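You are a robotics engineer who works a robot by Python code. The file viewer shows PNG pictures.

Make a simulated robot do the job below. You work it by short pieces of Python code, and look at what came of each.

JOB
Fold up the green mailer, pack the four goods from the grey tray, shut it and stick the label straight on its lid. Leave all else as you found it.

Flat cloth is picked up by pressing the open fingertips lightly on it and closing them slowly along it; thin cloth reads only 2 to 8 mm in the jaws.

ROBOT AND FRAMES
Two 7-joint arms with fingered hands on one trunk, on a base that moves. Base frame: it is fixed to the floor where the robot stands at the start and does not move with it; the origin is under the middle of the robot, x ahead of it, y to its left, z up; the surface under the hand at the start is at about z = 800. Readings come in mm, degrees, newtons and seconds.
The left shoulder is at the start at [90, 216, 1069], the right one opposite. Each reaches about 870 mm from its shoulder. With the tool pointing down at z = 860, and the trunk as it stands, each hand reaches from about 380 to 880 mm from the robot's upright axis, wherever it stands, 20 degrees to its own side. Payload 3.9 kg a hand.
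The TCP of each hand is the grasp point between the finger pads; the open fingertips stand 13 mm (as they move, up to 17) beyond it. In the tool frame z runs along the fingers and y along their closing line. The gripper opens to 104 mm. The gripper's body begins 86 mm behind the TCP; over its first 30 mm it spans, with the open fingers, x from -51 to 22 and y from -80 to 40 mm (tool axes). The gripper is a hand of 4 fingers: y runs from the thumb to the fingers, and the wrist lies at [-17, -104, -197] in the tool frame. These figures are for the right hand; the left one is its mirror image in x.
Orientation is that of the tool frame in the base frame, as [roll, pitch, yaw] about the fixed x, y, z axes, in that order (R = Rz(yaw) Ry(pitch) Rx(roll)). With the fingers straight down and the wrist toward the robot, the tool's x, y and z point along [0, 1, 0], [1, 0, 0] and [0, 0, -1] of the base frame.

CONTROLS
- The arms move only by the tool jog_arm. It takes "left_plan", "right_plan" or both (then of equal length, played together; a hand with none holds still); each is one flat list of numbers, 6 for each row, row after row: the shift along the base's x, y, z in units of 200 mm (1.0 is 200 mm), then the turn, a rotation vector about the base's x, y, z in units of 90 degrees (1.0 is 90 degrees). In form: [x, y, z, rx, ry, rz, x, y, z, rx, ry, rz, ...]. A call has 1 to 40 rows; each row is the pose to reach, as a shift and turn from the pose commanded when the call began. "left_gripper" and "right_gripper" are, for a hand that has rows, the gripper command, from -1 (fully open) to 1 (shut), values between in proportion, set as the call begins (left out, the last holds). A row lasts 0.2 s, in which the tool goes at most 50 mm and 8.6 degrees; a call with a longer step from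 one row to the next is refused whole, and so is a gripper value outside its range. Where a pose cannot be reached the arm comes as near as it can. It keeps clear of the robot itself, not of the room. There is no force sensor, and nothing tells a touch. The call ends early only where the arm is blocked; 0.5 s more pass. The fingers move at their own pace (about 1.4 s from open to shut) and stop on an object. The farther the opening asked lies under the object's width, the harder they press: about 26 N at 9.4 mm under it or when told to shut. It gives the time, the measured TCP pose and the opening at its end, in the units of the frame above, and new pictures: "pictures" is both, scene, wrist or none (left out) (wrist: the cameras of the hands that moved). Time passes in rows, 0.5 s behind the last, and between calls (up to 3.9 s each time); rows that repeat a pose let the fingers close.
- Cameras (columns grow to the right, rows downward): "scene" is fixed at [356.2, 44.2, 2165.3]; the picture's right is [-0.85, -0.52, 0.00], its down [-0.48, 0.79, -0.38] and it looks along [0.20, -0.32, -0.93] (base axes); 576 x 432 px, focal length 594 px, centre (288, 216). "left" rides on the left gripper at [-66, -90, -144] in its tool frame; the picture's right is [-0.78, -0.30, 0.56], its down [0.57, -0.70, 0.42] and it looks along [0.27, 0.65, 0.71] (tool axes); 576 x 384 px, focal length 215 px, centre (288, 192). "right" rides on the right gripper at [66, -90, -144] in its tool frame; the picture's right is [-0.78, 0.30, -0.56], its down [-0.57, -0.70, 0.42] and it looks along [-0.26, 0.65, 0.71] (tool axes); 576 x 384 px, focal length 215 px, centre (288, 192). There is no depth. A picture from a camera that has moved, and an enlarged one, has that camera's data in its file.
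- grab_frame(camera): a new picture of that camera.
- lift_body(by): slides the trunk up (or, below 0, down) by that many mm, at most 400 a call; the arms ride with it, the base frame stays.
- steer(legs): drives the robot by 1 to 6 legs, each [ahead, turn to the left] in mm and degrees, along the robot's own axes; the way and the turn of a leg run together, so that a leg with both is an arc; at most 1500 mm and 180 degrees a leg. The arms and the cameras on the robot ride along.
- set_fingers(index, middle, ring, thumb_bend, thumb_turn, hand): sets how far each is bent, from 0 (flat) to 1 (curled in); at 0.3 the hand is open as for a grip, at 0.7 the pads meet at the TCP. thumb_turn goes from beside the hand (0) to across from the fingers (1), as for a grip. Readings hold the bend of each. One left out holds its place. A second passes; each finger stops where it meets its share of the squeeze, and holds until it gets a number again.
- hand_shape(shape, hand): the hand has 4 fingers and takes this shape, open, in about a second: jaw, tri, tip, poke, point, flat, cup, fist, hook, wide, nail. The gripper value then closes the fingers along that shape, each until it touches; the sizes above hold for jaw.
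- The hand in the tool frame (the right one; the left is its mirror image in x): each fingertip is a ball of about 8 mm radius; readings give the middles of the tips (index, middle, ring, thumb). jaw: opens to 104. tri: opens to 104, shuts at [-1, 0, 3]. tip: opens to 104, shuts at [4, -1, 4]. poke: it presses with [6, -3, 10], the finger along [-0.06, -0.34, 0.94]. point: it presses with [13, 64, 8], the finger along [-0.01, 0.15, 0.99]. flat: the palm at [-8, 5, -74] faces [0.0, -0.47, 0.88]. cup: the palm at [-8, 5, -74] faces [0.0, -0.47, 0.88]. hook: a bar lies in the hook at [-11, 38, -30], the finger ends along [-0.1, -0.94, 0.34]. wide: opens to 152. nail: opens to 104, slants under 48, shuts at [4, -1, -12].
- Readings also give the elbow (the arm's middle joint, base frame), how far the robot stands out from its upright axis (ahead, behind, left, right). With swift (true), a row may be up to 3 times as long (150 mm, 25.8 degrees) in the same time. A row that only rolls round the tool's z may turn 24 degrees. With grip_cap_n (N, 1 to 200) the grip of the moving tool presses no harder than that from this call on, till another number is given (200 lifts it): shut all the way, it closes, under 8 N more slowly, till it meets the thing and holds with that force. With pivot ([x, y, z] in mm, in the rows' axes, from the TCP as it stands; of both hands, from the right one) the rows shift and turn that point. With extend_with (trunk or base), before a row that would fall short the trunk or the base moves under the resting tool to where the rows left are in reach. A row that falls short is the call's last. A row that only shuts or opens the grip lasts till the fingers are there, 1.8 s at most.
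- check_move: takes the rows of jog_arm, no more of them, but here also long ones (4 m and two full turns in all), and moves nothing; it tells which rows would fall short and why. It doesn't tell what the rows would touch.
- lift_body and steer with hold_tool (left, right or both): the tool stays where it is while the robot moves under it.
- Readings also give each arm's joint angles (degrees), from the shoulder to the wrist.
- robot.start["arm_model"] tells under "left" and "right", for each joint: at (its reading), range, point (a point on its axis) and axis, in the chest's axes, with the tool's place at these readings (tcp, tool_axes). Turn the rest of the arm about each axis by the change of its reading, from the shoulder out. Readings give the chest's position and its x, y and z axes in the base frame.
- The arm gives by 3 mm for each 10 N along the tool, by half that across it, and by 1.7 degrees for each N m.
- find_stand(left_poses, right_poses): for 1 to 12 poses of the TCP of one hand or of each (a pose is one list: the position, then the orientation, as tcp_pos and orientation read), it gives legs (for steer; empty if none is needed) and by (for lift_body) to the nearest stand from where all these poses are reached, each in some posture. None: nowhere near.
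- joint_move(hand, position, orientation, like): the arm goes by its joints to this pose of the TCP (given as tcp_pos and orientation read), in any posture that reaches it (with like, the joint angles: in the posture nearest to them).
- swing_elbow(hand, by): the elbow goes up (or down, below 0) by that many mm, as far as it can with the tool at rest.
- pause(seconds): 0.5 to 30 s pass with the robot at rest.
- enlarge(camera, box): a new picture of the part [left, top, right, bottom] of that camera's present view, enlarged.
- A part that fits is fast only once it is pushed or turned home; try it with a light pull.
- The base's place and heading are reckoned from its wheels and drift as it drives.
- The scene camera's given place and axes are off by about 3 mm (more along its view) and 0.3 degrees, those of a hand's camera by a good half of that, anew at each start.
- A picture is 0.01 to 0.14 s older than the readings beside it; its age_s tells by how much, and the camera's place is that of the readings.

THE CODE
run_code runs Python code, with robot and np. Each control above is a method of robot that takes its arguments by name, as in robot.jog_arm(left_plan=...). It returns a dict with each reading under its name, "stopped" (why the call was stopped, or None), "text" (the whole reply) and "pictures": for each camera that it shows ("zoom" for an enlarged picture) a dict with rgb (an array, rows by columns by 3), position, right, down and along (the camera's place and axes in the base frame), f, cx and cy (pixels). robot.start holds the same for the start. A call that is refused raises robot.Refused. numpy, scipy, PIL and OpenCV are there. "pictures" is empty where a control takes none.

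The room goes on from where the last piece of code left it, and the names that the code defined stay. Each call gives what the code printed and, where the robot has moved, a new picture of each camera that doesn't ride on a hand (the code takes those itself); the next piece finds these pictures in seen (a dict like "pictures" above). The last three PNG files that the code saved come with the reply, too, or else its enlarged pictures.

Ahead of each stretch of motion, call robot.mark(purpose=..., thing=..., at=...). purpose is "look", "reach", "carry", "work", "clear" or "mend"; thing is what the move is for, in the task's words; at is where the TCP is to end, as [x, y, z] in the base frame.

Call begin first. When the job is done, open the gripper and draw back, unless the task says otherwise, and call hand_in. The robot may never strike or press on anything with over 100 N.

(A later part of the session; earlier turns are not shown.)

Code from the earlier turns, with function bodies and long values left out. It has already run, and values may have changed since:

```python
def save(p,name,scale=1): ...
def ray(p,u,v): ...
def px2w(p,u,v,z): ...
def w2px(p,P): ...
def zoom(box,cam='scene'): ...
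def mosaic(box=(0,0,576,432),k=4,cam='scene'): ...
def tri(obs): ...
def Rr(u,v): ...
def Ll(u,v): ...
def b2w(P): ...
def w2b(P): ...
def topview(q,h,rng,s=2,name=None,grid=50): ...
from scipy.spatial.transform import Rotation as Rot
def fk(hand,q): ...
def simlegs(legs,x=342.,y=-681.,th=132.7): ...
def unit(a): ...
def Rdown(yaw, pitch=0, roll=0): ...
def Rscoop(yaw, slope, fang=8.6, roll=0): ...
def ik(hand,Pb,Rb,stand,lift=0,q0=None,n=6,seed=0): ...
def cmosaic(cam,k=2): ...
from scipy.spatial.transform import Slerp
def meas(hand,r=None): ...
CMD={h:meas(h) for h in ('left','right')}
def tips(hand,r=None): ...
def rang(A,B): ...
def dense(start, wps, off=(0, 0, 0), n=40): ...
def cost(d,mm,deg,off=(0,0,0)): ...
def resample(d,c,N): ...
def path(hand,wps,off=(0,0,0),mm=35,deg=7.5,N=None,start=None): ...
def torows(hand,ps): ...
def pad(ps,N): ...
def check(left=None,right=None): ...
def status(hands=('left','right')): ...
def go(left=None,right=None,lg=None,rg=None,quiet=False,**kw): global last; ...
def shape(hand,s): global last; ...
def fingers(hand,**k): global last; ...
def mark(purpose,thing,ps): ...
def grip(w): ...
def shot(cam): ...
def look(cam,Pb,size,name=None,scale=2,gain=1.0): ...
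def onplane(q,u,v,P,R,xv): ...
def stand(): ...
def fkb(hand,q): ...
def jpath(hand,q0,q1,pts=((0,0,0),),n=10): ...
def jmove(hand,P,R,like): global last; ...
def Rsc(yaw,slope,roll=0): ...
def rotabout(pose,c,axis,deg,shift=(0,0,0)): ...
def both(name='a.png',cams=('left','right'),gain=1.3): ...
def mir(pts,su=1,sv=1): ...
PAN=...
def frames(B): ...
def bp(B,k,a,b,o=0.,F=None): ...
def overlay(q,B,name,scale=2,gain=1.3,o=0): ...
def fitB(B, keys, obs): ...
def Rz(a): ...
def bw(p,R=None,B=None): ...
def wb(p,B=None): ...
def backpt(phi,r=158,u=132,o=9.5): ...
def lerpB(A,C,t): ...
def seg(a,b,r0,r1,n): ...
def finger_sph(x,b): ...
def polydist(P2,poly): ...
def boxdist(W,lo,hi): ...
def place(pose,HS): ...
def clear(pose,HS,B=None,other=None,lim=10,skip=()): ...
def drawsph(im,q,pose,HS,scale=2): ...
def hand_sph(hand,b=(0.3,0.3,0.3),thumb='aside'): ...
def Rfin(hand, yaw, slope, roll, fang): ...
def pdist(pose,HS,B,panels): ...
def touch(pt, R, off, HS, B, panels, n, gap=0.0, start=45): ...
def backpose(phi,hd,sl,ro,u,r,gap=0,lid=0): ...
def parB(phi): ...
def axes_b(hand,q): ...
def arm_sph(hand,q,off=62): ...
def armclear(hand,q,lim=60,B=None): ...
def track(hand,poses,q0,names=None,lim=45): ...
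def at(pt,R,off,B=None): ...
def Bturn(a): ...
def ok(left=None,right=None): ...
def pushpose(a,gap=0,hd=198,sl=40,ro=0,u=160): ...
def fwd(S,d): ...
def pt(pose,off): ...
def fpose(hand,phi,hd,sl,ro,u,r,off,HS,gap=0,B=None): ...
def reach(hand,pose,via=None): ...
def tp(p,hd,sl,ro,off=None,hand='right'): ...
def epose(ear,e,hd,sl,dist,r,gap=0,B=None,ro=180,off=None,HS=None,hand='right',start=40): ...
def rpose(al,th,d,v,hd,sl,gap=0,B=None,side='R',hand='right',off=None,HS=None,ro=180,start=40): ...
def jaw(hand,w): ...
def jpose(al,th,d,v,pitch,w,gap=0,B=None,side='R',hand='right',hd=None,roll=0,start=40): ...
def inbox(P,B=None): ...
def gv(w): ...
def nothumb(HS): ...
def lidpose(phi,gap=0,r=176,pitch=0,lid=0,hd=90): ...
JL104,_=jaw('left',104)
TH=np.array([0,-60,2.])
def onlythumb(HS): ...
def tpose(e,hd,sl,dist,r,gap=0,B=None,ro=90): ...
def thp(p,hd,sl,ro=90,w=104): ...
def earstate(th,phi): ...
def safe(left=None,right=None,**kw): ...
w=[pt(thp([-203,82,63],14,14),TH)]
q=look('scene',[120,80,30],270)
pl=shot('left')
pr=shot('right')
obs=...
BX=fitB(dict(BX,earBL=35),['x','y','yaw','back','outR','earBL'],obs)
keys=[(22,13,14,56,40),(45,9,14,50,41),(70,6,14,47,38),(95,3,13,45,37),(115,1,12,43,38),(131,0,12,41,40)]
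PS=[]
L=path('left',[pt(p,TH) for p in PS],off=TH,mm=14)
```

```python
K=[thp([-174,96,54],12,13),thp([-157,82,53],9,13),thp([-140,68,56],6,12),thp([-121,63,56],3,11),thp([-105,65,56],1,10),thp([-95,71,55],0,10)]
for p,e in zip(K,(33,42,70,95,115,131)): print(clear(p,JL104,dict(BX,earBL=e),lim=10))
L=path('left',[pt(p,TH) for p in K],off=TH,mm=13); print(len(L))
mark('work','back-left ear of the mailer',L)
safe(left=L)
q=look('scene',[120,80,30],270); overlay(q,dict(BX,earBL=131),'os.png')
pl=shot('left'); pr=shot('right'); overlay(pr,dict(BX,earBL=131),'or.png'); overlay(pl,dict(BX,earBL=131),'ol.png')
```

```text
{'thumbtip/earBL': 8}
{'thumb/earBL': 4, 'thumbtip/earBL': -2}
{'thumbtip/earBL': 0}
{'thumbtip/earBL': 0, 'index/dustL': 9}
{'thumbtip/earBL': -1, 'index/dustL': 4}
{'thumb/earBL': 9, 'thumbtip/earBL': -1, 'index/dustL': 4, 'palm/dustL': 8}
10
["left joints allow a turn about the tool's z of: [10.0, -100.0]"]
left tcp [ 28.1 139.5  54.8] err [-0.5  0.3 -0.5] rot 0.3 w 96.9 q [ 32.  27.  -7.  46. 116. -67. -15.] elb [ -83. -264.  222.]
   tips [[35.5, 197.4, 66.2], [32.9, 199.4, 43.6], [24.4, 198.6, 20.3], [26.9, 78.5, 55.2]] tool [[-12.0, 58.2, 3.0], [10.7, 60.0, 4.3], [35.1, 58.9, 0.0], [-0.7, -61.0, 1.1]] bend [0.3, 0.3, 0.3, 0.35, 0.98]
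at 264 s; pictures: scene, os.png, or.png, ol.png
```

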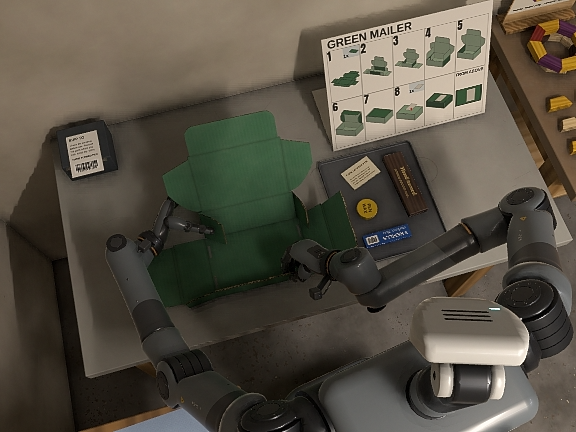

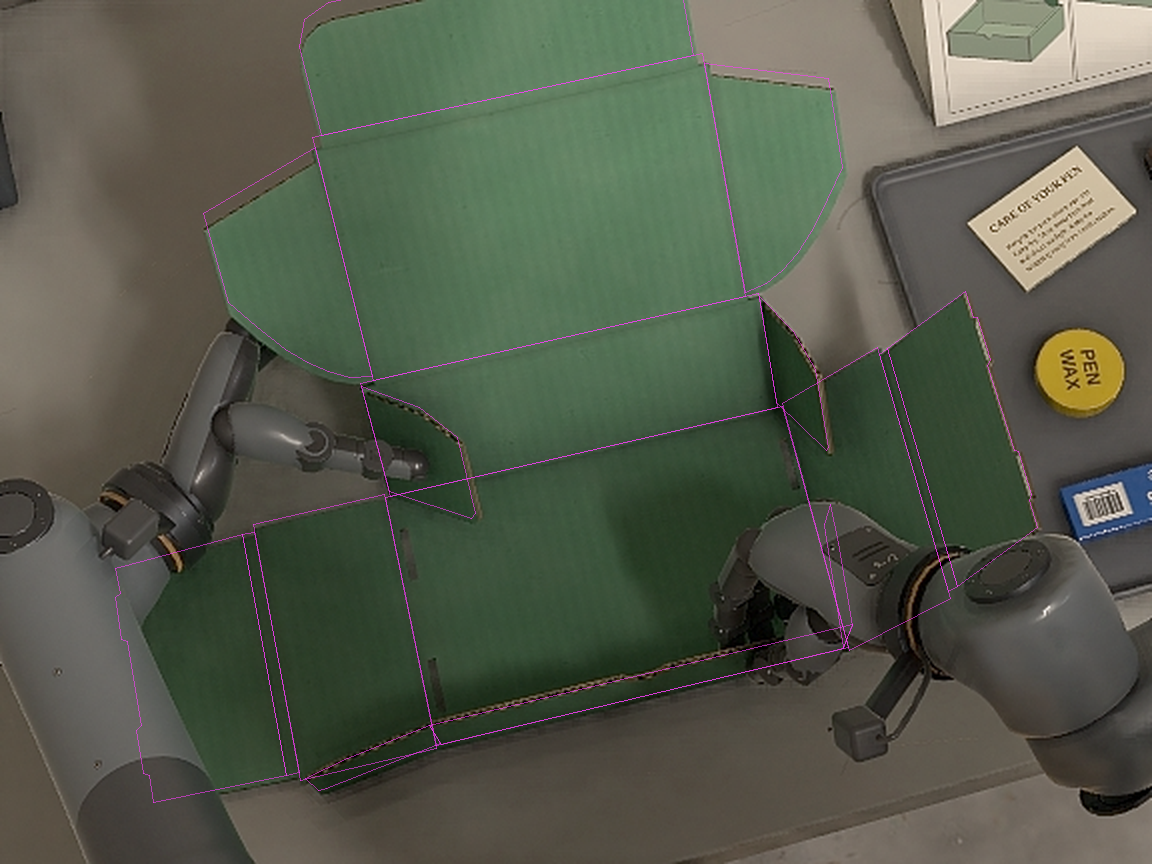

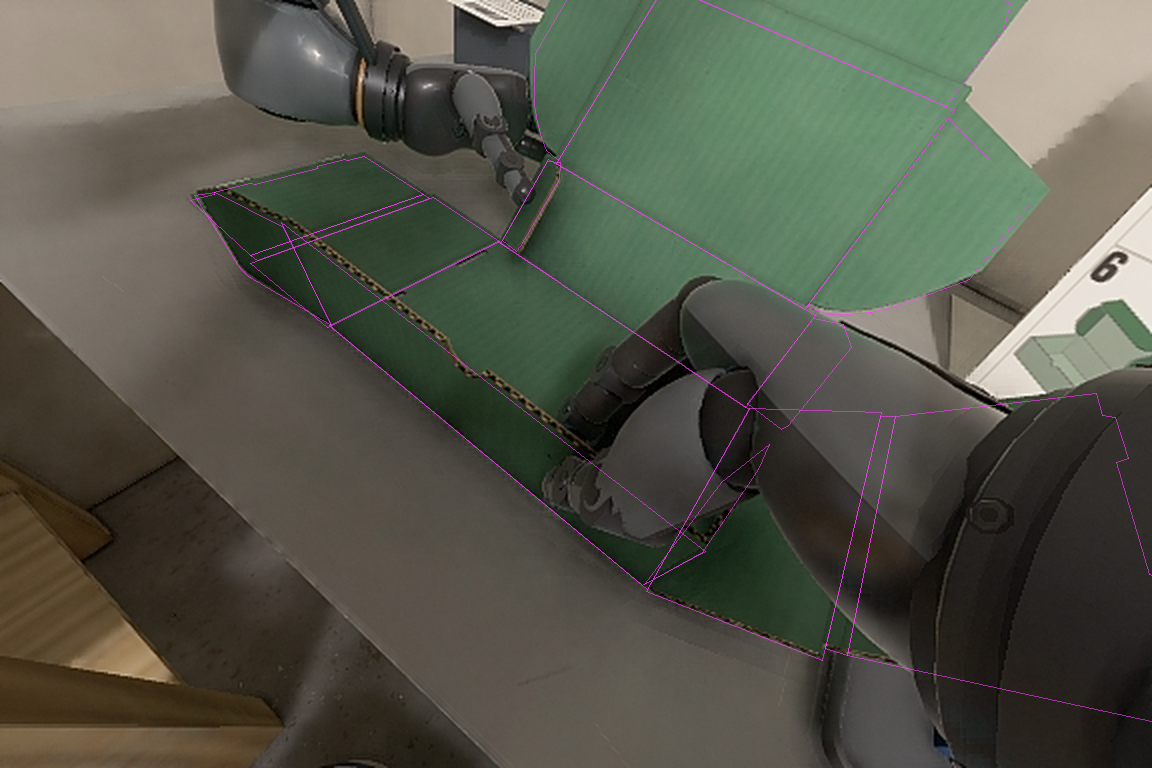

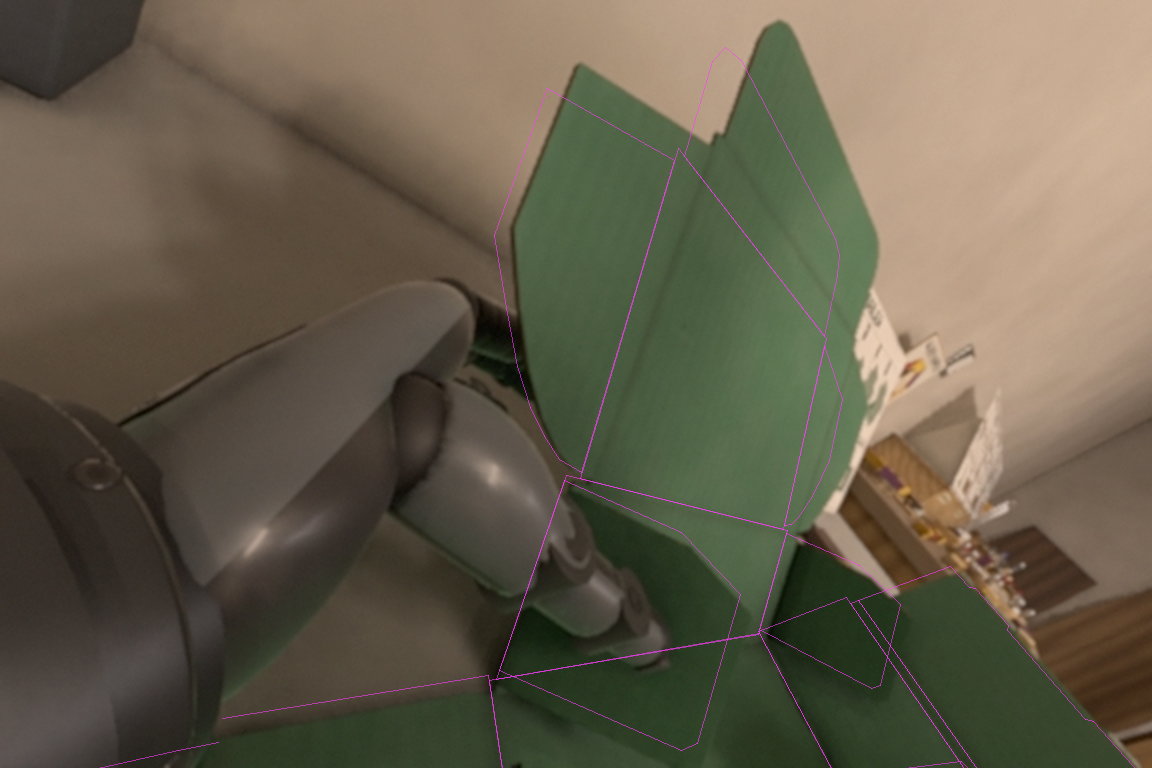

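```python
gL=bw([-86,81,57],Rfin('left',0,11,86,0))
L=path('left',[gL],N=8); L=L+[L[-1]]
print([inbox(p[0]).round().tolist() for p in L])
mark('work','back wall and back-left ear of the mailer',L)
safe(left=L,lg=1)
status(('right',))
Bg=dict(BX,earBL=172,back=83)
q=look('scene',[120,80,30],270); overlay(q,Bg,'os.png')
pl=shot('left'); pr=shot('right'); overlay(pr,Bg,'or.png'); overlay(pl,Bg,'ol.png')
```

```text
[[-96.0, 125.0, 56.0], [-94.0, 118.0, 56.0], [-93.0, 112.0, 56.0], [-91.0, 106.0, 56.0], [-90.0, 100.0, 56.0], [-89.0, 93.0, 57.0], [-87.0, 87.0, 57.0], [-86.0, 81.0, 57.0], [-86.0, 81.0, 57.0]]
["left joints allow a turn about the tool's z of: [40.0, -120.0]"]
left tcp [38.1 88.2 56.6] err [ 0.2 -0.6 -0.4] rot 0.5 w 75.1 q [ 17.  32. -10.  72. 115. -59.  -3.] elb [-103. -338.  194.]
   tips [[45.6, 124.3, 62.5], [40.7, 112.5, 43.8], [33.1, 113.2, 23.8], [37.6, 27.4, 61.1]] tool [[-9.4, 35.8, 4.8], [10.6, 25.1, 4.0], [31.6, 27.0, 0.3], [-0.7, -61.0, 1.1]] bend [0.48, 0.57, 0.56, 0.34, 0.98]
right tcp [176.6 -76.6  54.8] err [-0.2 -0.2 -0.3] rot 0.3 w 0.0 q [ 44.  47. -88. 126.   2. -60. 107.] elb [ 638. -153.  280.]
   tips [[166.2, -69.8, 54.1], [183.7, -69.1, 46.1], [203.8, -70.9, 45.7], [177.3, -84.9, 52.2]] tool [[7.2, 9.4, 3.7], [-11.6, 5.1, 4.7], [-29.1, -2.3, -1.9], [0.6, -8.2, 3.0]] bend [0.7, 0.71, 0.73, 0.71, 1.0]
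at 267 s; pictures: scene, os.png, or.png, ol.png
```

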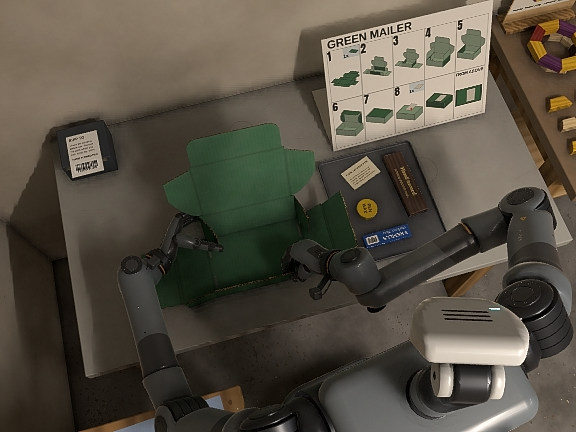

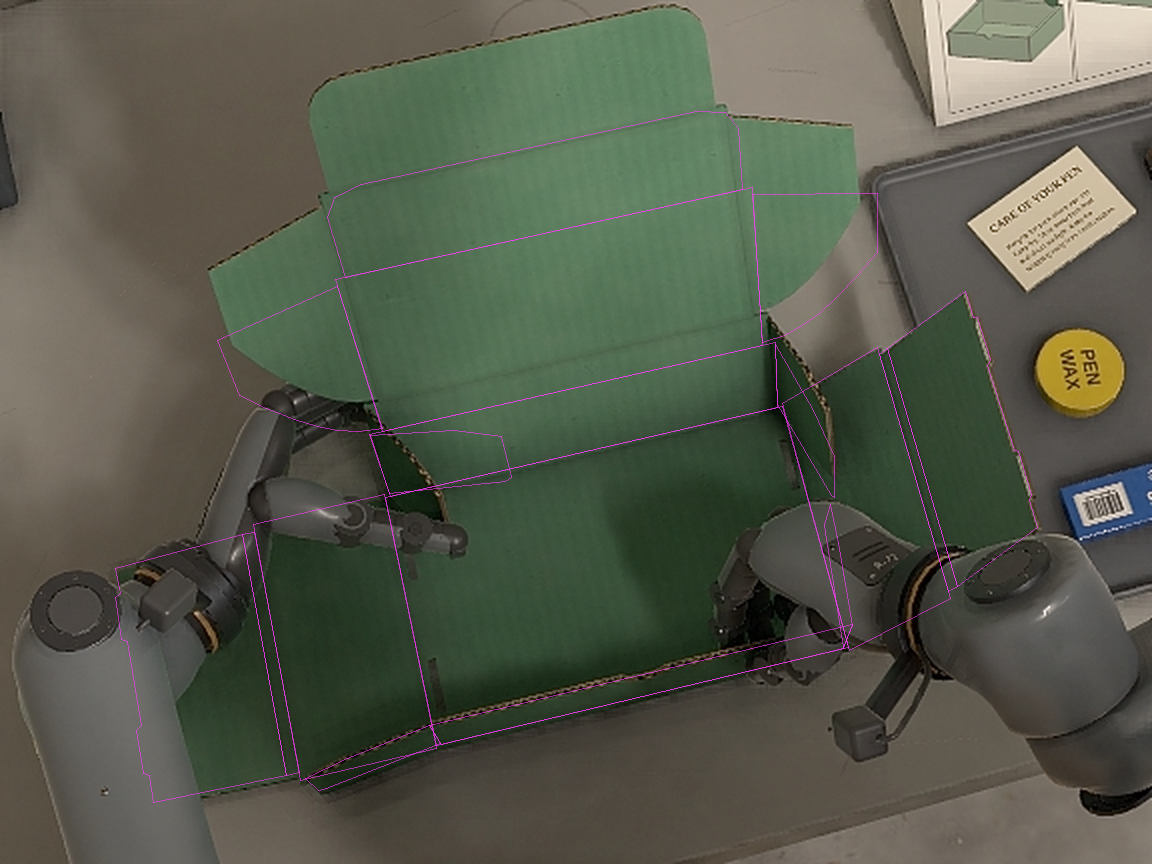

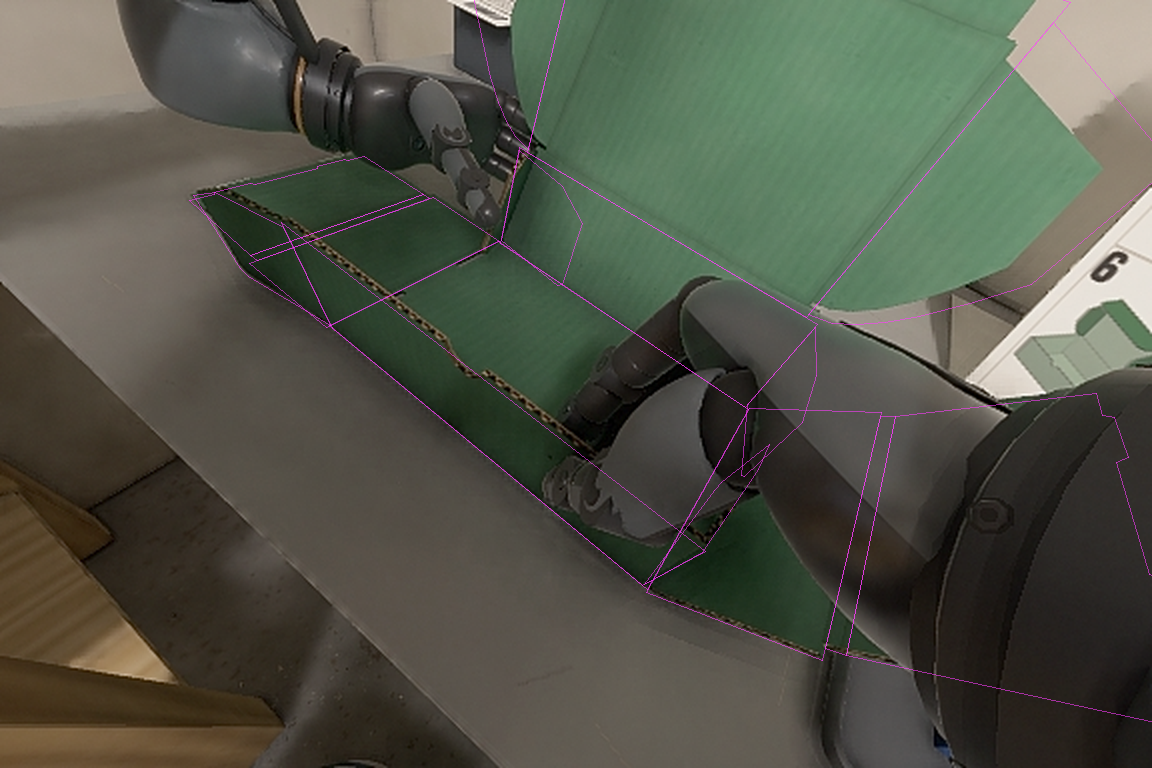

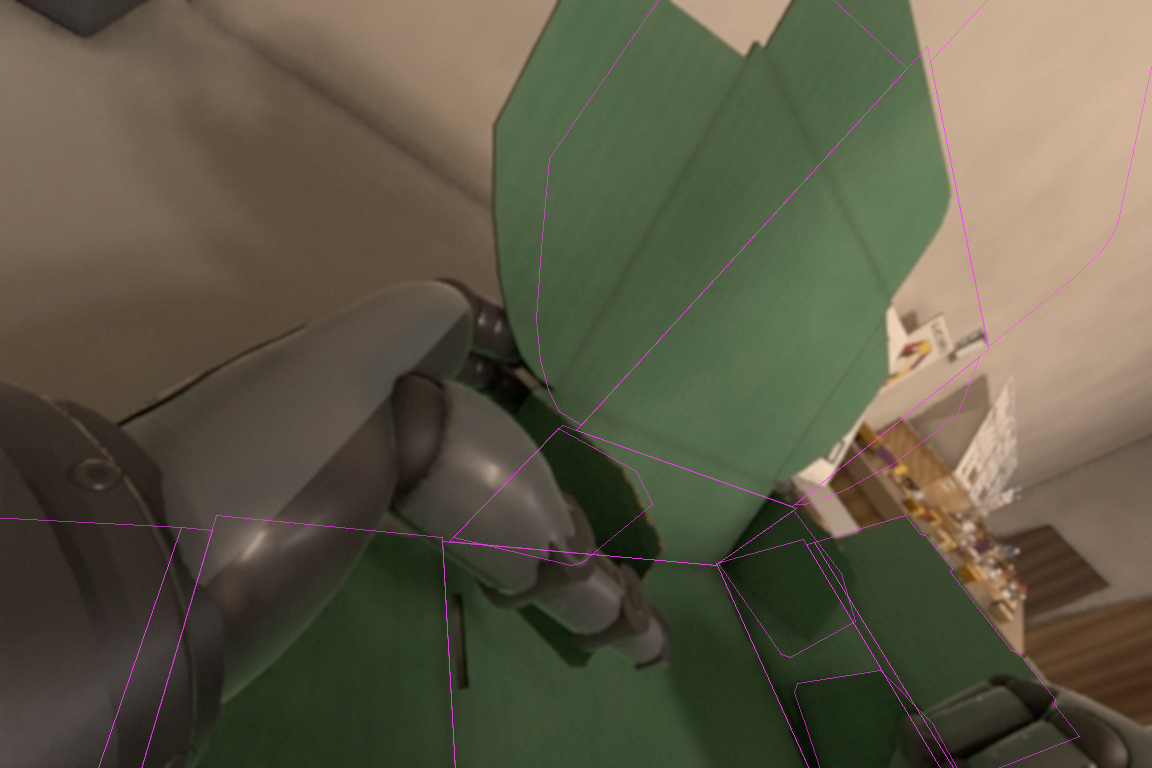

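```python
obs=[(q,'dustL',-173,267,208,270),(q,'dustR',173,267,853,126),(q,'inR',273.5,69.5,965,293),(pr,'dustR',173,267,1101,167),(pr,'base',117.5,-75,648,590),(pr,'inL',-273.5,-69.5,192,196),(q,'lid',-107,296,321,194),(q,'lid',107,296,726,105),(pl,'earBL',-185,132,662,548),(pl,'earBL',-185,82,585,664),(q,'earBL',-185,132,443,497),(pl,'base',117.5,75,716,565)]
BX=fitB(dict(BX,earBL=105,back=65),['x','y','yaw','back','lid','earBL'],obs)
def rest(pose,HS,B,lo=50):
    HF=nothumb(HS)
    for phi in np.arange(lo,100,0.5):
        Bk=dict(B,back=phi,lid=-3)
        F=frames(Bk); W=place(pose,HF); r=HF[0][:,3]; m=np.array([n.startswith(('index','middle','ring')) for n in HF[1]]); bad=False
        for k in ('back','lid','dustL'):
            Lc=(W-F[k][1])@F[k][0]; pd=polydist(Lc[:,:2],PAN[k][3])
            d=np.where((pd<=0)&(Lc[:,2]>0),-Lc[:,2],np.hypot(pd,Lc[:,2]))-r-1.5
            if (d[m]<0).any(): bad=True
        if not bad: return phi
    return None
for p,ro,w in [((-86,81,57),86,75),((-100,66,64),86,104),((-120,62,85),85,104),((-132,66,115),84,104),((-128,78,140),83,104),((-124,84,145),82,60),((-121,87,146),82,30),((-121,87,146),82,4)]:
    pose=bw(p,Rfin('left',0,10,ro,0)); HS,_=jaw('left',w); phi=rest(pose,HS,BX)
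    print(p,w,phi,clear(pose,HS,dict(BX,back=phi or 80,lid=-3,earBL=70),lim=9))
```

```text
{'x': 120.1, 'y': 5.8, 'yaw': -2.1, 'back': 68.0, 'lid': -3.4, 'earBL': 117.2} res mm [2.6 0.8 1.  3.5 2.  3.6 1.2 1.6 1.8 1.7 1.4 0.4]
(-86, 81, 57) 75 68.5 {'index/back': 8, 'index/lid': 8, 'index/earBL': 9, 'thumb/earBL': -14, 'index/dustL': 0}
(-100, 66, 64) 104 74.5 {'thumb/earBL': 2, 'index/dustL': 0}
(-120, 62, 85) 104 79.0 {'index/dustL': 0}
(-132, 66, 115) 104 82.0 {'index/dustL': 0}
(-128, 78, 140) 104 80.5 {'index/dustL': 1}
(-124, 84, 145) 60 80.0 {'index/dustL': 0, 'indextip/dustL': 7, 'middle/dustL': 8}
(-121, 87, 146) 30 82.0 {'indextip/lid': 4, 'middletip/lid': 8, 'index/dustL': 3, 'indextip/dustL': 1, 'middle/dustL': 8, 'middletip/dustL': 2, 'ring/dustL': 8, 'ringtip/dustL': 3}
(-121, 87, 146) 4 87.5 {'indextip/lid': 5, 'middletip/lid': 7, 'thumbtip/lid': 4, 'index/dustL': 5, 'indextip/dustL': 3, 'middle/dustL': 8, 'middletip/dustL': 2, 'ring/dustL': 6, 'ringtip/dustL': 1, 'thumb/dustL': 4, 'thumbtip/dustL': -2}
at 267 s; pictures: none, as the robot has not moved
```

```python
K=[bw(p,Rfin('left',0,10,ro,0)) for p,ro in [((-100,66,64),86),((-120,63,85),85),((-133,68,115),84),((-128,80,141),83),((-120,86,147),82)]]
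L=path('left',K,mm=16); print(len(L))
mark('reach','left dust flap of the mailer, to hold the back wall upright',L)
safe(left=L,lg=-1,quiet=True)
safe(left=[L[-1]],lg=1)
status(('right',))
Bg=dict(BX,earBL=70,back=88,lid=-6)
q=look('scene',[120,60,60],270); overlay(q,Bg,'os.png')
pl=shot('left'); pr=shot('right'); overlay(pr,Bg,'or.png'); overlay(pl,Bg,'ol.png')
```

```text
8
["left joints allow a turn about the tool's z of: [60.0, -120.0]"]
["left joints allow a turn about the tool's z of: [60.0, -120.0]"]
left tcp [  1.   96.  146.7] err [-2.3 -0.1 -0.3] rot 0.9 w 0.0 q [ 17.  43.  -8.  83. 116. -58.  14.] elb [-149. -348.  230.]
   tips [[4.4, 115.9, 152.6], [6.8, 107.5, 133.2], [-5.4, 111.2, 114.3], [3.7, 97.1, 146.3]] tool [[-8.7, 19.0, 1.6], [10.7, 13.1, 7.7], [31.0, 19.0, -0.9], [-0.2, 1.1, 2.7]] bend [0.62, 0.63, 0.62, 0.7, 1.0]
right tcp [177.3 -76.1  53.2] err [ 0.6  0.3 -1.9] rot 0.3 w 0.0 q [ 44.  47. -88. 126.   2. -60. 107.] elb [ 639. -150.  282.]
   tips [[166.9, -69.4, 52.5], [185.4, -68.9, 46.4], [204.3, -68.3, 45.0], [178.1, -84.4, 50.6]] tool [[7.2, 9.4, 3.7], [-11.6, 4.6, 2.7], [-29.1, -0.2, -2.9], [0.6, -8.2, 3.0]] bend [0.7, 0.71, 0.73, 0.71, 1.0]
at 274 s; pictures: scene, os.png, or.png, ol.png
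```

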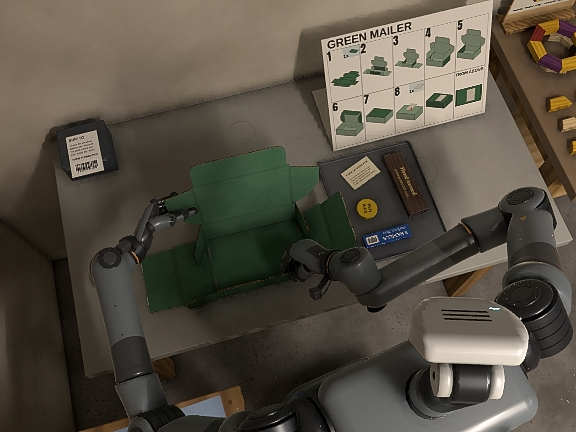

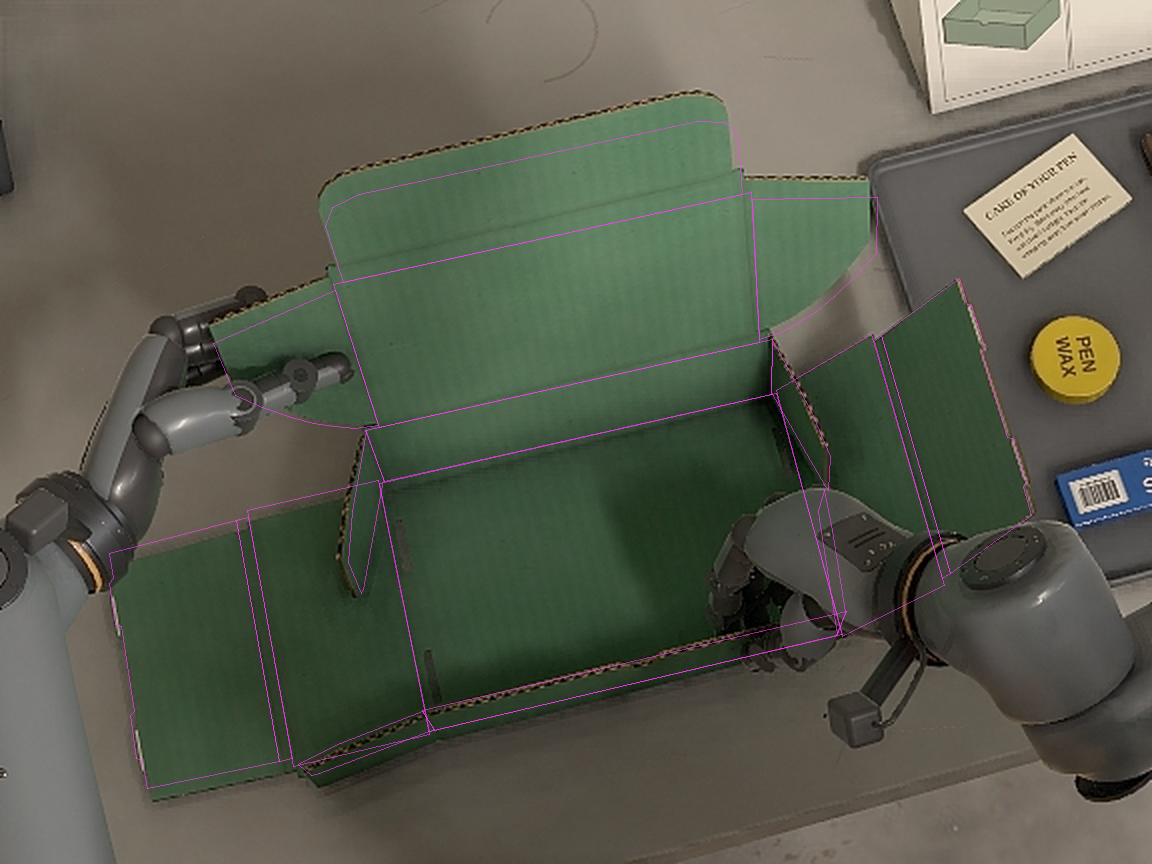

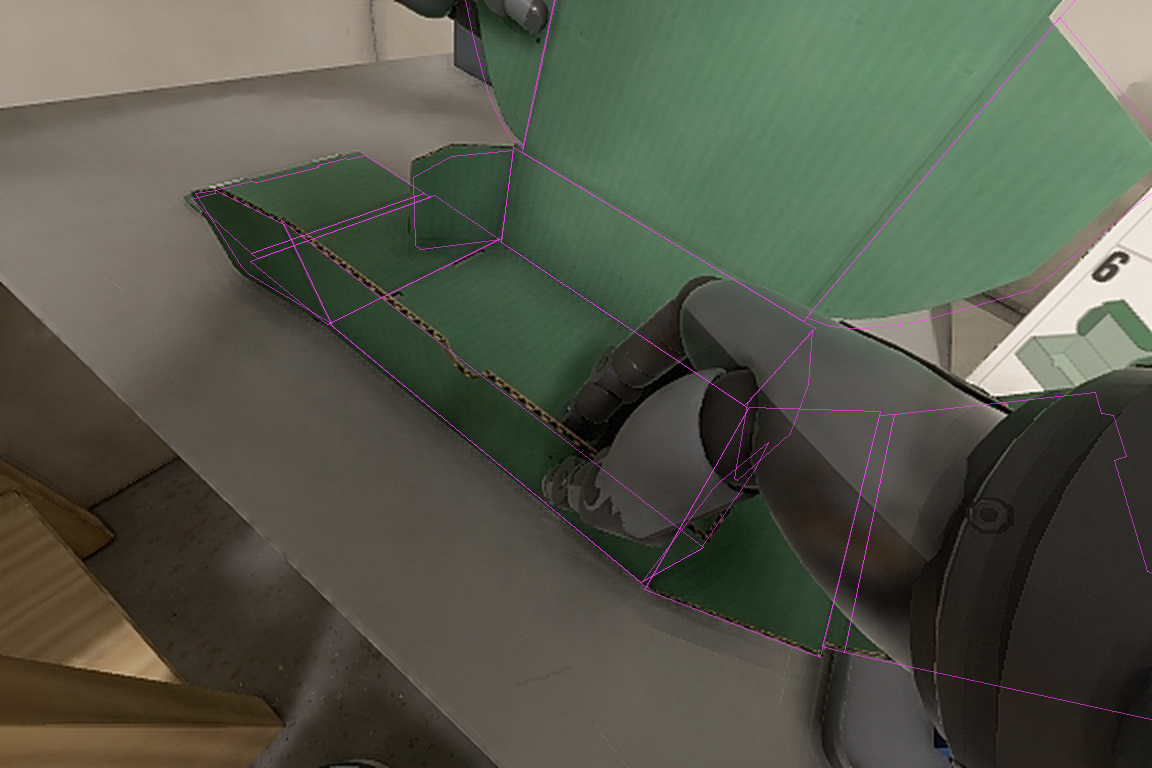

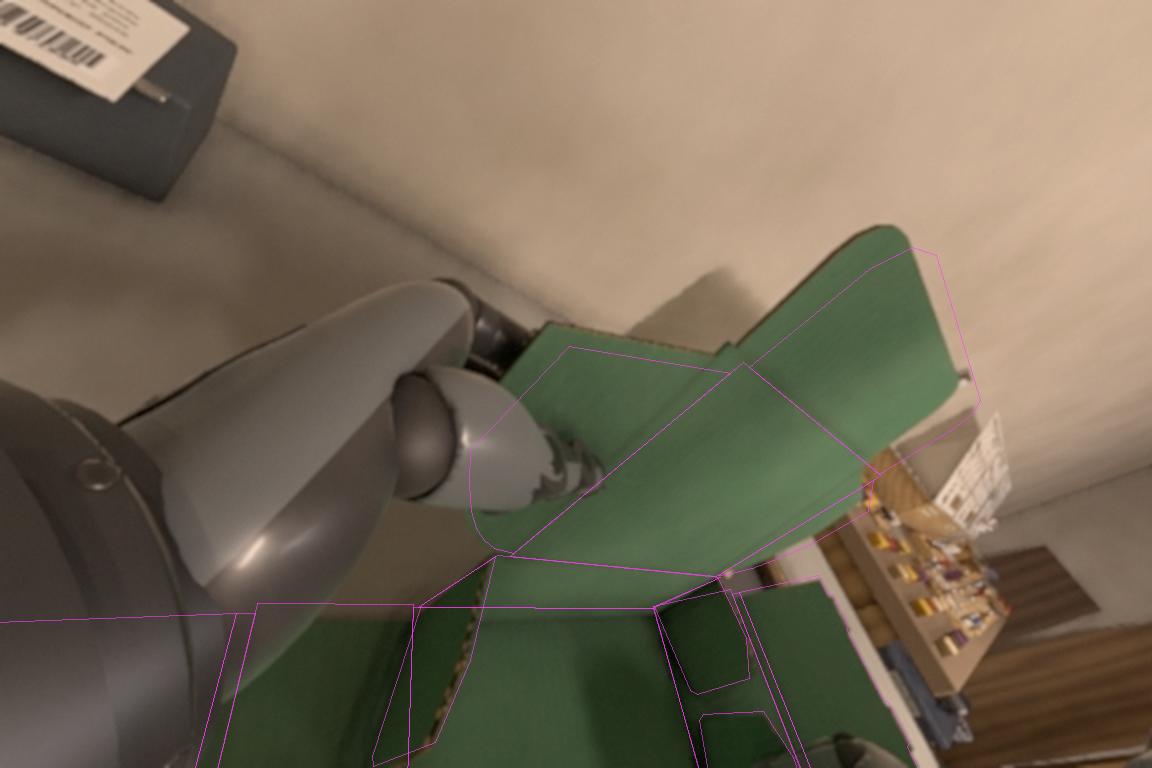

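```python
obs=[(q,'dustL',-173,267,208,322),(q,'dustR',173,267,868,180),(q,'inR',273.5,69.5,958,279),(q,'inL',-273.5,-69.5,152,799),(q,'inL',-273.5,69.5,112,563),(pr,'base',117.5,-75,648,589),(pr,'inL',-273.5,-69.5,186,199),(q,'lid',-107,296,329,267),(q,'lid',107,296,742,170),(pl,'dustL',-173,267,547,322),(pl,'lid',-107,296,728,343),(pr,'earBL',-185,132,412,160),(pr,'earBL',-160,145,450,145),(q,'earBL',-185,132,340,563),(q,'back',114.5,150,770,332),(pr,'back',-114.5,150,514,147),(q,'earFL',-185,-82,318,784),(q,'earBR',185,132,829,448)]
BX=fitB(dict(BX,earBL=70,back=84),['x','y','yaw','back','lid','earBL','outR','earBR'],obs)
z=look('scene',[240,10,50],130,'z1.png'); overlay(z,BX,'z1.png')
```

```text
{'x': 120.0, 'y': 3.2, 'yaw': -1.5, 'back': 83.2, 'lid': -5.1, 'earBL': 65.4, 'outR': 44.0, 'earBR': 77.2} res mm [3.  1.5 0.5 1.8 1.3 1.4 3.6 1.6 0.4 3.6 2.  3.8 2.4 4.4 0.6 1.2 2.2 0.8]
at 274 s; pictures: z1.png
```

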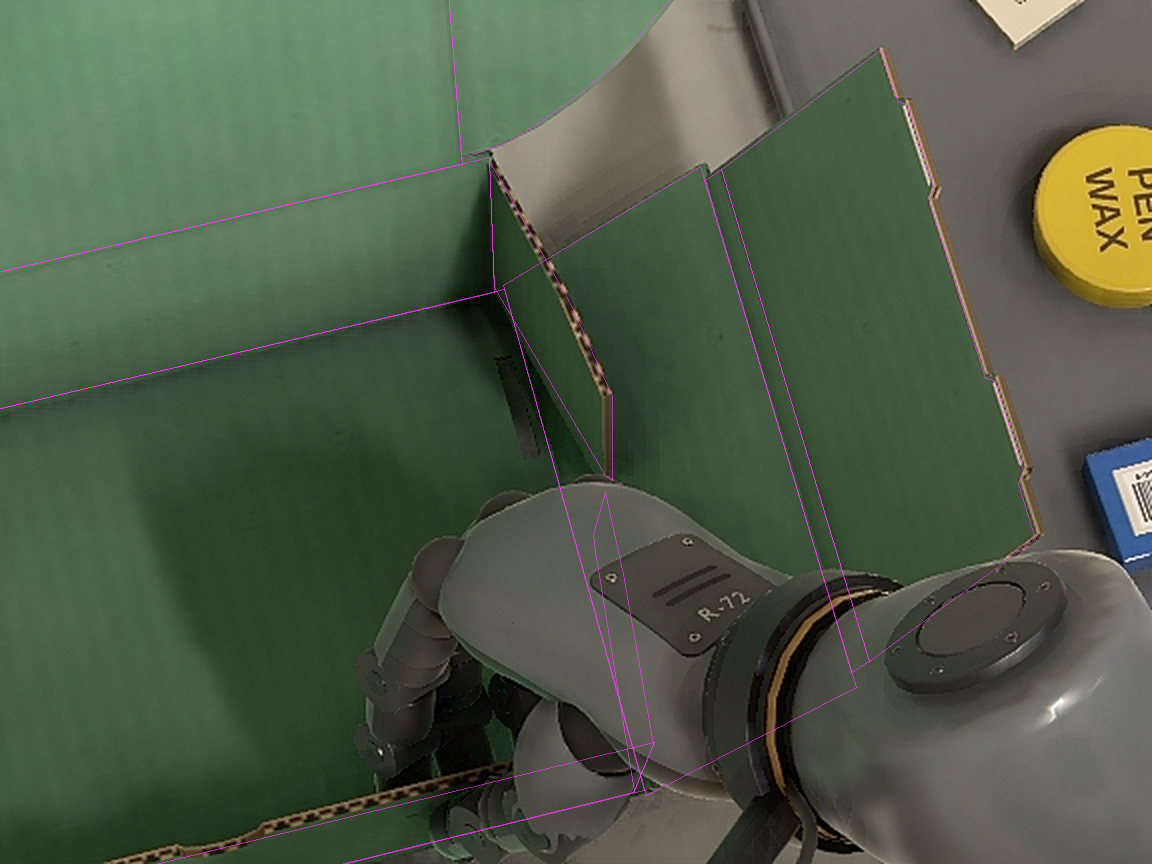

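```python
BX['front']=82; BX['earFR']=82
def show(ps,HS,Bs,lim=12):
    for i,p in enumerate(ps):
        B=Bs[i] if isinstance(Bs,list) else Bs
        print(i,inbox(p[0]).round(),clear(p,HS,B,lim=lim))
HS60,off60=jaw('right',60)
RK=[(44,14,44,22,46,60),(60,16,44,22,48,60),(76,18,44,22,50,60),(88,24,46,22,52,60),(90,38,45,22,54,60),(90,50,45,22,54,60),(90,70,44,22,42,60),(90,90,44,22,30,52),(90,110,44,22,18,48),(90,130,46,22,6,44)]
RP=[]
for k in RK:
    Bq=dict(BX,earFR=max(82,k[0]),earBR=max(77,k[0]),back=83 if k[0]<90 else 88,front=82 if k[0]<90 else 86)
    pose,d,Bk=jpose(*k,B=Bq); RP.append(pose); HS,o=jaw('right',k[5])
    print(k,'tcp',inbox(pose[0]).round(),'mid',inbox(pt(pose,o)[0]).round(),d[1],np.round(d[2]),clear(pose,HS,Bk,lim=12))
qq=track('right',RP,[14,55,-58,79,-7,58,42],lim=25)
```

```text
(44, 14, 44, 22, 46, 60) tcp [245.  11.  63.] mid [216.  22.  87.] middle/inR [260.  22.] {'index/inR': 9, 'indextip/inR': 9, 'middle/inR': 0, 'middletip/inR': 9, 'ring/inR': 4, 'ringtip/inR': 9, 'thumbtip/tray': 11, 'thumb/goods': -4, 'thumbtip/goods': -8}
(60, 16, 44, 22, 48, 60) tcp [210.  11.  88.] mid [181.  22. 113.] middle/inR [261.  22.] {'index/inR': 7, 'indextip/inR': 4, 'middle/inR': 0, 'middletip/inR': 3, 'ring/inR': 5, 'ringtip/inR': 5}
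(76, 18, 44, 22, 50, 60) tcp [170.  11. 100.] mid [143.  22. 127.] middletip/inR [245.  22.] {'index/inR': 5, 'indextip/inR': 0, 'middle/inR': 2, 'middletip/inR': 0, 'ring/inR': 5, 'ringtip/inR': 2}
(88, 24, 46, 22, 52, 60) tcp [137.  11. 103.] mid [110.  22. 130.] middletip/inR [247.  22.] {'index/inR': 7, 'indextip/inR': 0, 'middle/inR': 4, 'middletip/inR': 0, 'ring/inR': 8, 'ringtip/inR': 3}
(90, 38, 45, 22, 54, 60) tcp [120.  11.  97.] mid [ 95.  22. 125.] indextip/inR [245.  -1.] {'index/inR': 7, 'indextip/inR': 0, 'middle/inR': 6, 'middletip/inR': 0, 'ring/inR': 9, 'ringtip/inR': 3}
(90, 50, 45, 22, 54, 60) tcp [112.  11.  91.] mid [ 86.  22. 120.] indextip/inR [245.  -1.] {'thumbtip/earBR': 8, 'thumbtip/outR': 5, 'index/inR': 7, 'indextip/inR': 0, 'middle/inR': 7, 'middletip/inR': 0, 'ring/inR': 9, 'ringtip/inR': 3}
(90, 70, 44, 22, 42, 60) tcp [106.  11.  85.] mid [ 75.  22. 107.] indextip/inR [244.  -1.] {'thumbtip/earBR': 9, 'thumbtip/outR': 6, 'index/inR': 7, 'indextip/inR': 0, 'middle/inR': 8, 'middletip/inR': 0, 'ring/inR': 9, 'ringtip/inR': 3}
(90, 90, 44, 22, 30, 52) tcp [100.  11.  78.] mid [69. 22. 92.] indextip/inR [244.  -1.] {'thumbtip/earBR': 4, 'thumb/outR': 9, 'thumbtip/outR': 1, 'thumb/strR': 11, 'thumbtip/strR': 11, 'index/inR': 7, 'indextip/inR': 0, 'middle/inR': 8, 'middletip/inR': 1, 'ring/inR': 9, 'ringtip/inR': 2}
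(90, 110, 44, 22, 18, 48) tcp [99. 11. 69.] mid [67. 22. 75.] indextip/inR [244.  -1.] {'thumb/earBR': 11, 'thumbtip/earBR': 4, 'thumb/outR': 7, 'thumbtip/outR': 1, 'thumb/strR': 9, 'index/inR': 7, 'indextip/inR': 0, 'middle/inR': 8, 'middletip/inR': 1, 'ring/inR': 9, 'ringtip/inR': 2}
(90, 130, 46, 22, 6, 44) tcp [100.  11.  59.] mid [70. 22. 58.] indextip/inR [246.  -1.] {'thumb/earBR': 9, 'thumbtip/earBR': 5, 'thumb/outR': 6, 'thumbtip/outR': 2, 'thumb/strR': 9, 'index/inR': 6, 'indextip/inR': 0, 'middle/inR': 8, 'middletip/inR': 1, 'ring/inR': 9, 'ringtip/inR': 2}
0 0.0 [ 17.  64. -57.  88. -11.  55.  51.] elb [ 725. -251.  286.] wr [579.  19. 124.] {'fore/tray': 20, 'fore/goods': 6}
1 0.0 [ 18.  62. -55.  92. -12.  51.  54.] elb [ 719. -247.  280.] wr [546.  20. 142.] {'fore/goods': 13}
2 0.0 [ 19.  57. -54.  93. -14.  48.  56.] elb [ 704. -240.  264.] wr [509.  21. 147.] {'fore/goods': 17}
3 0.0 [ 20.  52. -54.  92. -15.  46.  56.] elb [ 686. -234.  247.] wr [477.  21. 142.] {'fore/goods': 12}
4 0.0 [ 20.  48. -55.  89. -15.  46.  55.] elb [ 672. -232.  234.] wr [461.  22. 128.] {'fore/tray': 21, 'fore/goods': -1}
5 0.0 [ 20.  47. -55.  88. -16.  46.  54.] elb [ 665. -230.  229.] wr [453.  22. 123.] {'fore/tray': 16, 'fore/goods': -6}
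6 0.0 [ 25.  50. -58.  92. -27.  37.  68.] elb [ 673. -212.  250.] wr [436.  23. 161.] {}
7 0.0 [ 36.  55. -67.  94. -36.  29.  83.] elb [ 675. -176.  290.] wr [409.  23. 196.] {}
8 0.0 [ 52.  57. -81.  95. -46.  25. 101.] elb [ 661. -136.  339.] wr [379.  24. 224.] {}
9 0.0 [ 66.  54. -93.  93. -58.  26. 122.] elb [ 632. -103.  383.] wr [345.  25. 244.] {}
at 274 s; pictures: none, as the robot has not moved
```

```python
HS48,off48=jaw('right',48)
RK1=[(44,14,44,22,44,48),(60,16,44,22,47,48),(76,18,44,22,50,48),(88,24,45,22,52,48)]
RP1=[jpose(*k,B=BX)[0] for k in RK1]
pre=jpose(*RK1[0],gap=12,B=BX)[0]
R0=CMD['right'][1]; Rm=Slerp([0,1],Rot.from_matrix([R0,pre[1]]))
P0=CMD['right'][0]
W=[(P0+[0,0,10],R0),(P0+[10,-4,62],R0),(bw([150,-50,175]),Rm(0.45).as_matrix()),(bw([250,0,165]),Rm(0.8).as_matrix()),(bw([272,11,105]),Rm(1).as_matrix()),pre]
Ra=[W[0],W[0]]+path('right',W[1:],mm=36,start=W[0])
Rb=path('right',RP1,mm=14,start=Ra[-1])
print(len(Ra),len(Rb)); show(Ra,HS48,BX,lim=14)
for k,p in zip(RK1,RP1): print(inbox(p[0]).round(),clear(p,HS48,dict(BX,outR=k[0],strR=k[1]/2,inR=k[1]/2),lim=8))
track('right',Ra[::2]+Rb[::3],[44,47,-88,126,2,-60,107],lim=25)
print(ok(right=Ra+Rb))
```

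```text
16 10
0 [ 59. -78.  65.] {'thumb/front': 14}
1 [ 59. -78.  65.] {'thumb/front': 14}
2 [ 65. -80.  98.] {}
3 [ 76. -79. 122.] {}
4 [ 92. -73. 134.] {}
5 [109. -66. 146.] {}
6 [125. -60. 157.] {}
7 [142. -53. 169.] {}
8 [163. -44. 174.] {}
9 [189. -31. 171.] {}
10 [215. -18. 169.] {}
11 [241.  -5. 166.] {}
12 [256.   3. 148.] {}
13 [266.   8. 120.] {}
14 [267.  11.  91.] {'middle/inR': 13}
15 [255.  11.  60.] {'middle/inR': 12, 'thumbtip/tray': 13, 'thumb/goods': -2, 'thumbtip/goods': -8}
[244.  11.  66.] {'middle/inR': 0, 'ring/inR': 5, 'thumb/goods': 4, 'thumbtip/goods': -2}
[208.  11.  92.] {'index/inR': 7, 'indextip/inR': 5, 'middle/inR': 0, 'middletip/inR': 5, 'ring/inR': 4, 'ringtip/inR': 6}
[166.  11. 105.] {'index/inR': 5, 'indextip/inR': 0, 'middle/inR': 1, 'middletip/inR': 0, 'ring/inR': 4, 'ringtip/inR': 2}
[134.  11. 107.] {'index/inR': 6, 'indextip/inR': 0, 'middle/inR': 4, 'middletip/inR': 0, 'ring/inR': 7, 'ringtip/inR': 2}
0 0.0 [ 21.  38. -69. 127.   1. -66.  85.] elb [ 628. -232.  201.] wr [ 292. -153.  240.] {}
1 0.0 [  1.  20. -53. 130.  -4. -75.  58.] elb [ 566. -334.  143.] wr [ 298. -155.  273.] {}
2 0.0 [ -5.  19. -44. 137.   3. -72.  41.] elb [ 572. -363.  142.] wr [ 344. -149.  295.] {}
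3 0.0 [ -7.  30. -34. 143.  22. -61.  27.] elb [ 627. -363.  163.] wr [ 402. -131.  297.] {}
4 0.0 [-11.  31. -18. 144.  49. -57.   1.] elb [ 641. -379.  171.] wr [ 461. -102.  292.] {}
5 0.0 [-11.  41.  -4. 135.  86. -53. -29.] elb [ 685. -368.  202.] wr [531. -57. 267.] {}
6 0.0 [ -7.  38.   3. 120. 107. -66. -56.] elb [ 674. -351.  193.] wr [584. -12. 228.] {}
7 0.0 [ -2.  35.   1. 104. 114. -76. -77.] elb [ 658. -329.  185.] wr [599.  18. 160.] {}
8 0.0 [ -1.  32.  -3. 102. 111. -74. -80.] elb [ 645. -325.  177.] wr [576.  19. 135.] {}
9 0.0 [ -0.  30.  -4. 105. 110. -72. -77.] elb [ 633. -322.  170.] wr [546.  20. 149.] {}
10 0.0 [  1.  26.  -6. 106. 108. -69. -75.] elb [ 616. -316.  163.] wr [511.  20. 151.] {}
11 0.0 [  3.  23. -10. 105. 107. -66. -76.] elb [ 597. -309.  157.] wr [473.  22. 146.] {}
every row is in reach
at 274 s; pictures: scene
```

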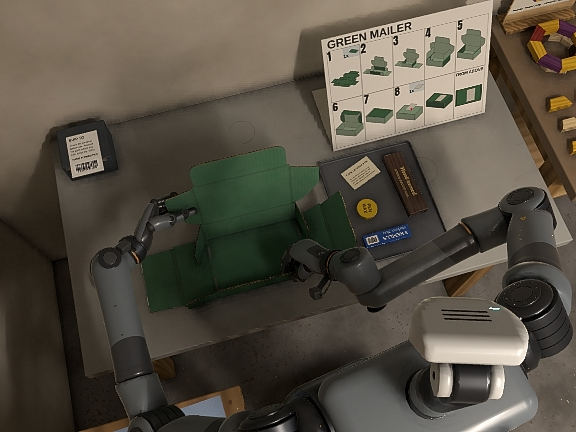

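```python
pre=(RP1[0][0]+[17,0,1],RP1[0][1])
W[-2]=(bw([274,11,108]),Rm(1).as_matrix()); W[-1]=pre
Ra=[W[0],W[0]]+path('right',W[1:],mm=34,start=W[0])
Rb=path('right',RP1,mm=13,start=Ra[-1])
show(Ra[-4:],HS48,BX,lim=14)
Lp=(CMD['left'][0]+[0,-1,-3.5],CMD['left'][1])
mark('work','right side flap of the mailer',Rb)
safe(left=[Lp],right=Ra+Rb,rg=gv(48))
Bg=dict(BX,outR=88,strR=12,inR=12,earBR=90,earFR=90)
q=look('scene',[120,40,60],270); overlay(q,Bg,'os.png')
pl=shot('left'); pr=shot('right'); overlay(pr,Bg,'or.png'); overlay(pl,Bg,'ol.png')
```

```text
0 [256.   3. 151.] {}
1 [267.   8. 125.] {}
2 [271.  11.  98.] {}
3 [261.  11.  67.] {'thumb/goods': 5, 'thumbtip/goods': -1}
["left joints allow a turn about the tool's z of: [60.0, -120.0]", "right joints allow a turn about the tool's z of: [200.0, -360.0]"]
left tcp [  4.3  95.  143.9] err [ 1.  -0.1  0.4] rot 0.6 w 0.0 q [ 17.  43.  -9.  82. 116. -58.  13.] elb [-143. -350.  228.]
   tips [[9.1, 117.6, 148.4], [8.1, 100.5, 131.0], [-1.9, 100.7, 114.3], [7.8, 94.5, 144.5]] tool [[-8.1, 21.9, 3.1], [11.2, 7.2, 5.8], [29.3, 9.4, -1.0], [-1.2, -0.5, 3.3]] bend [0.6, 0.68, 0.7, 0.7, 1.0]
right tcp [252.6   9.2 102.1] err [-1.1 -1.4 -4.7] rot 1.0 w 47.6 q [ 19.  50. -52.  90. -20.  47.  59.] elb [ 678. -236.  240.]
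   tips [[230.0, -0.3, 124.1], [229.8, 20.5, 124.1], [232.8, 41.3, 126.8], [269.8, 9.1, 75.4]] tool [[9.8, 31.3, 3.7], [-11.0, 31.5, 4.2], [-31.9, 31.8, 0.6], [0.0, -31.6, 3.3]] bend [0.52, 0.52, 0.52, 0.53, 1.0]
at 280 s; pictures: scene, os.png, or.png, ol.png
```

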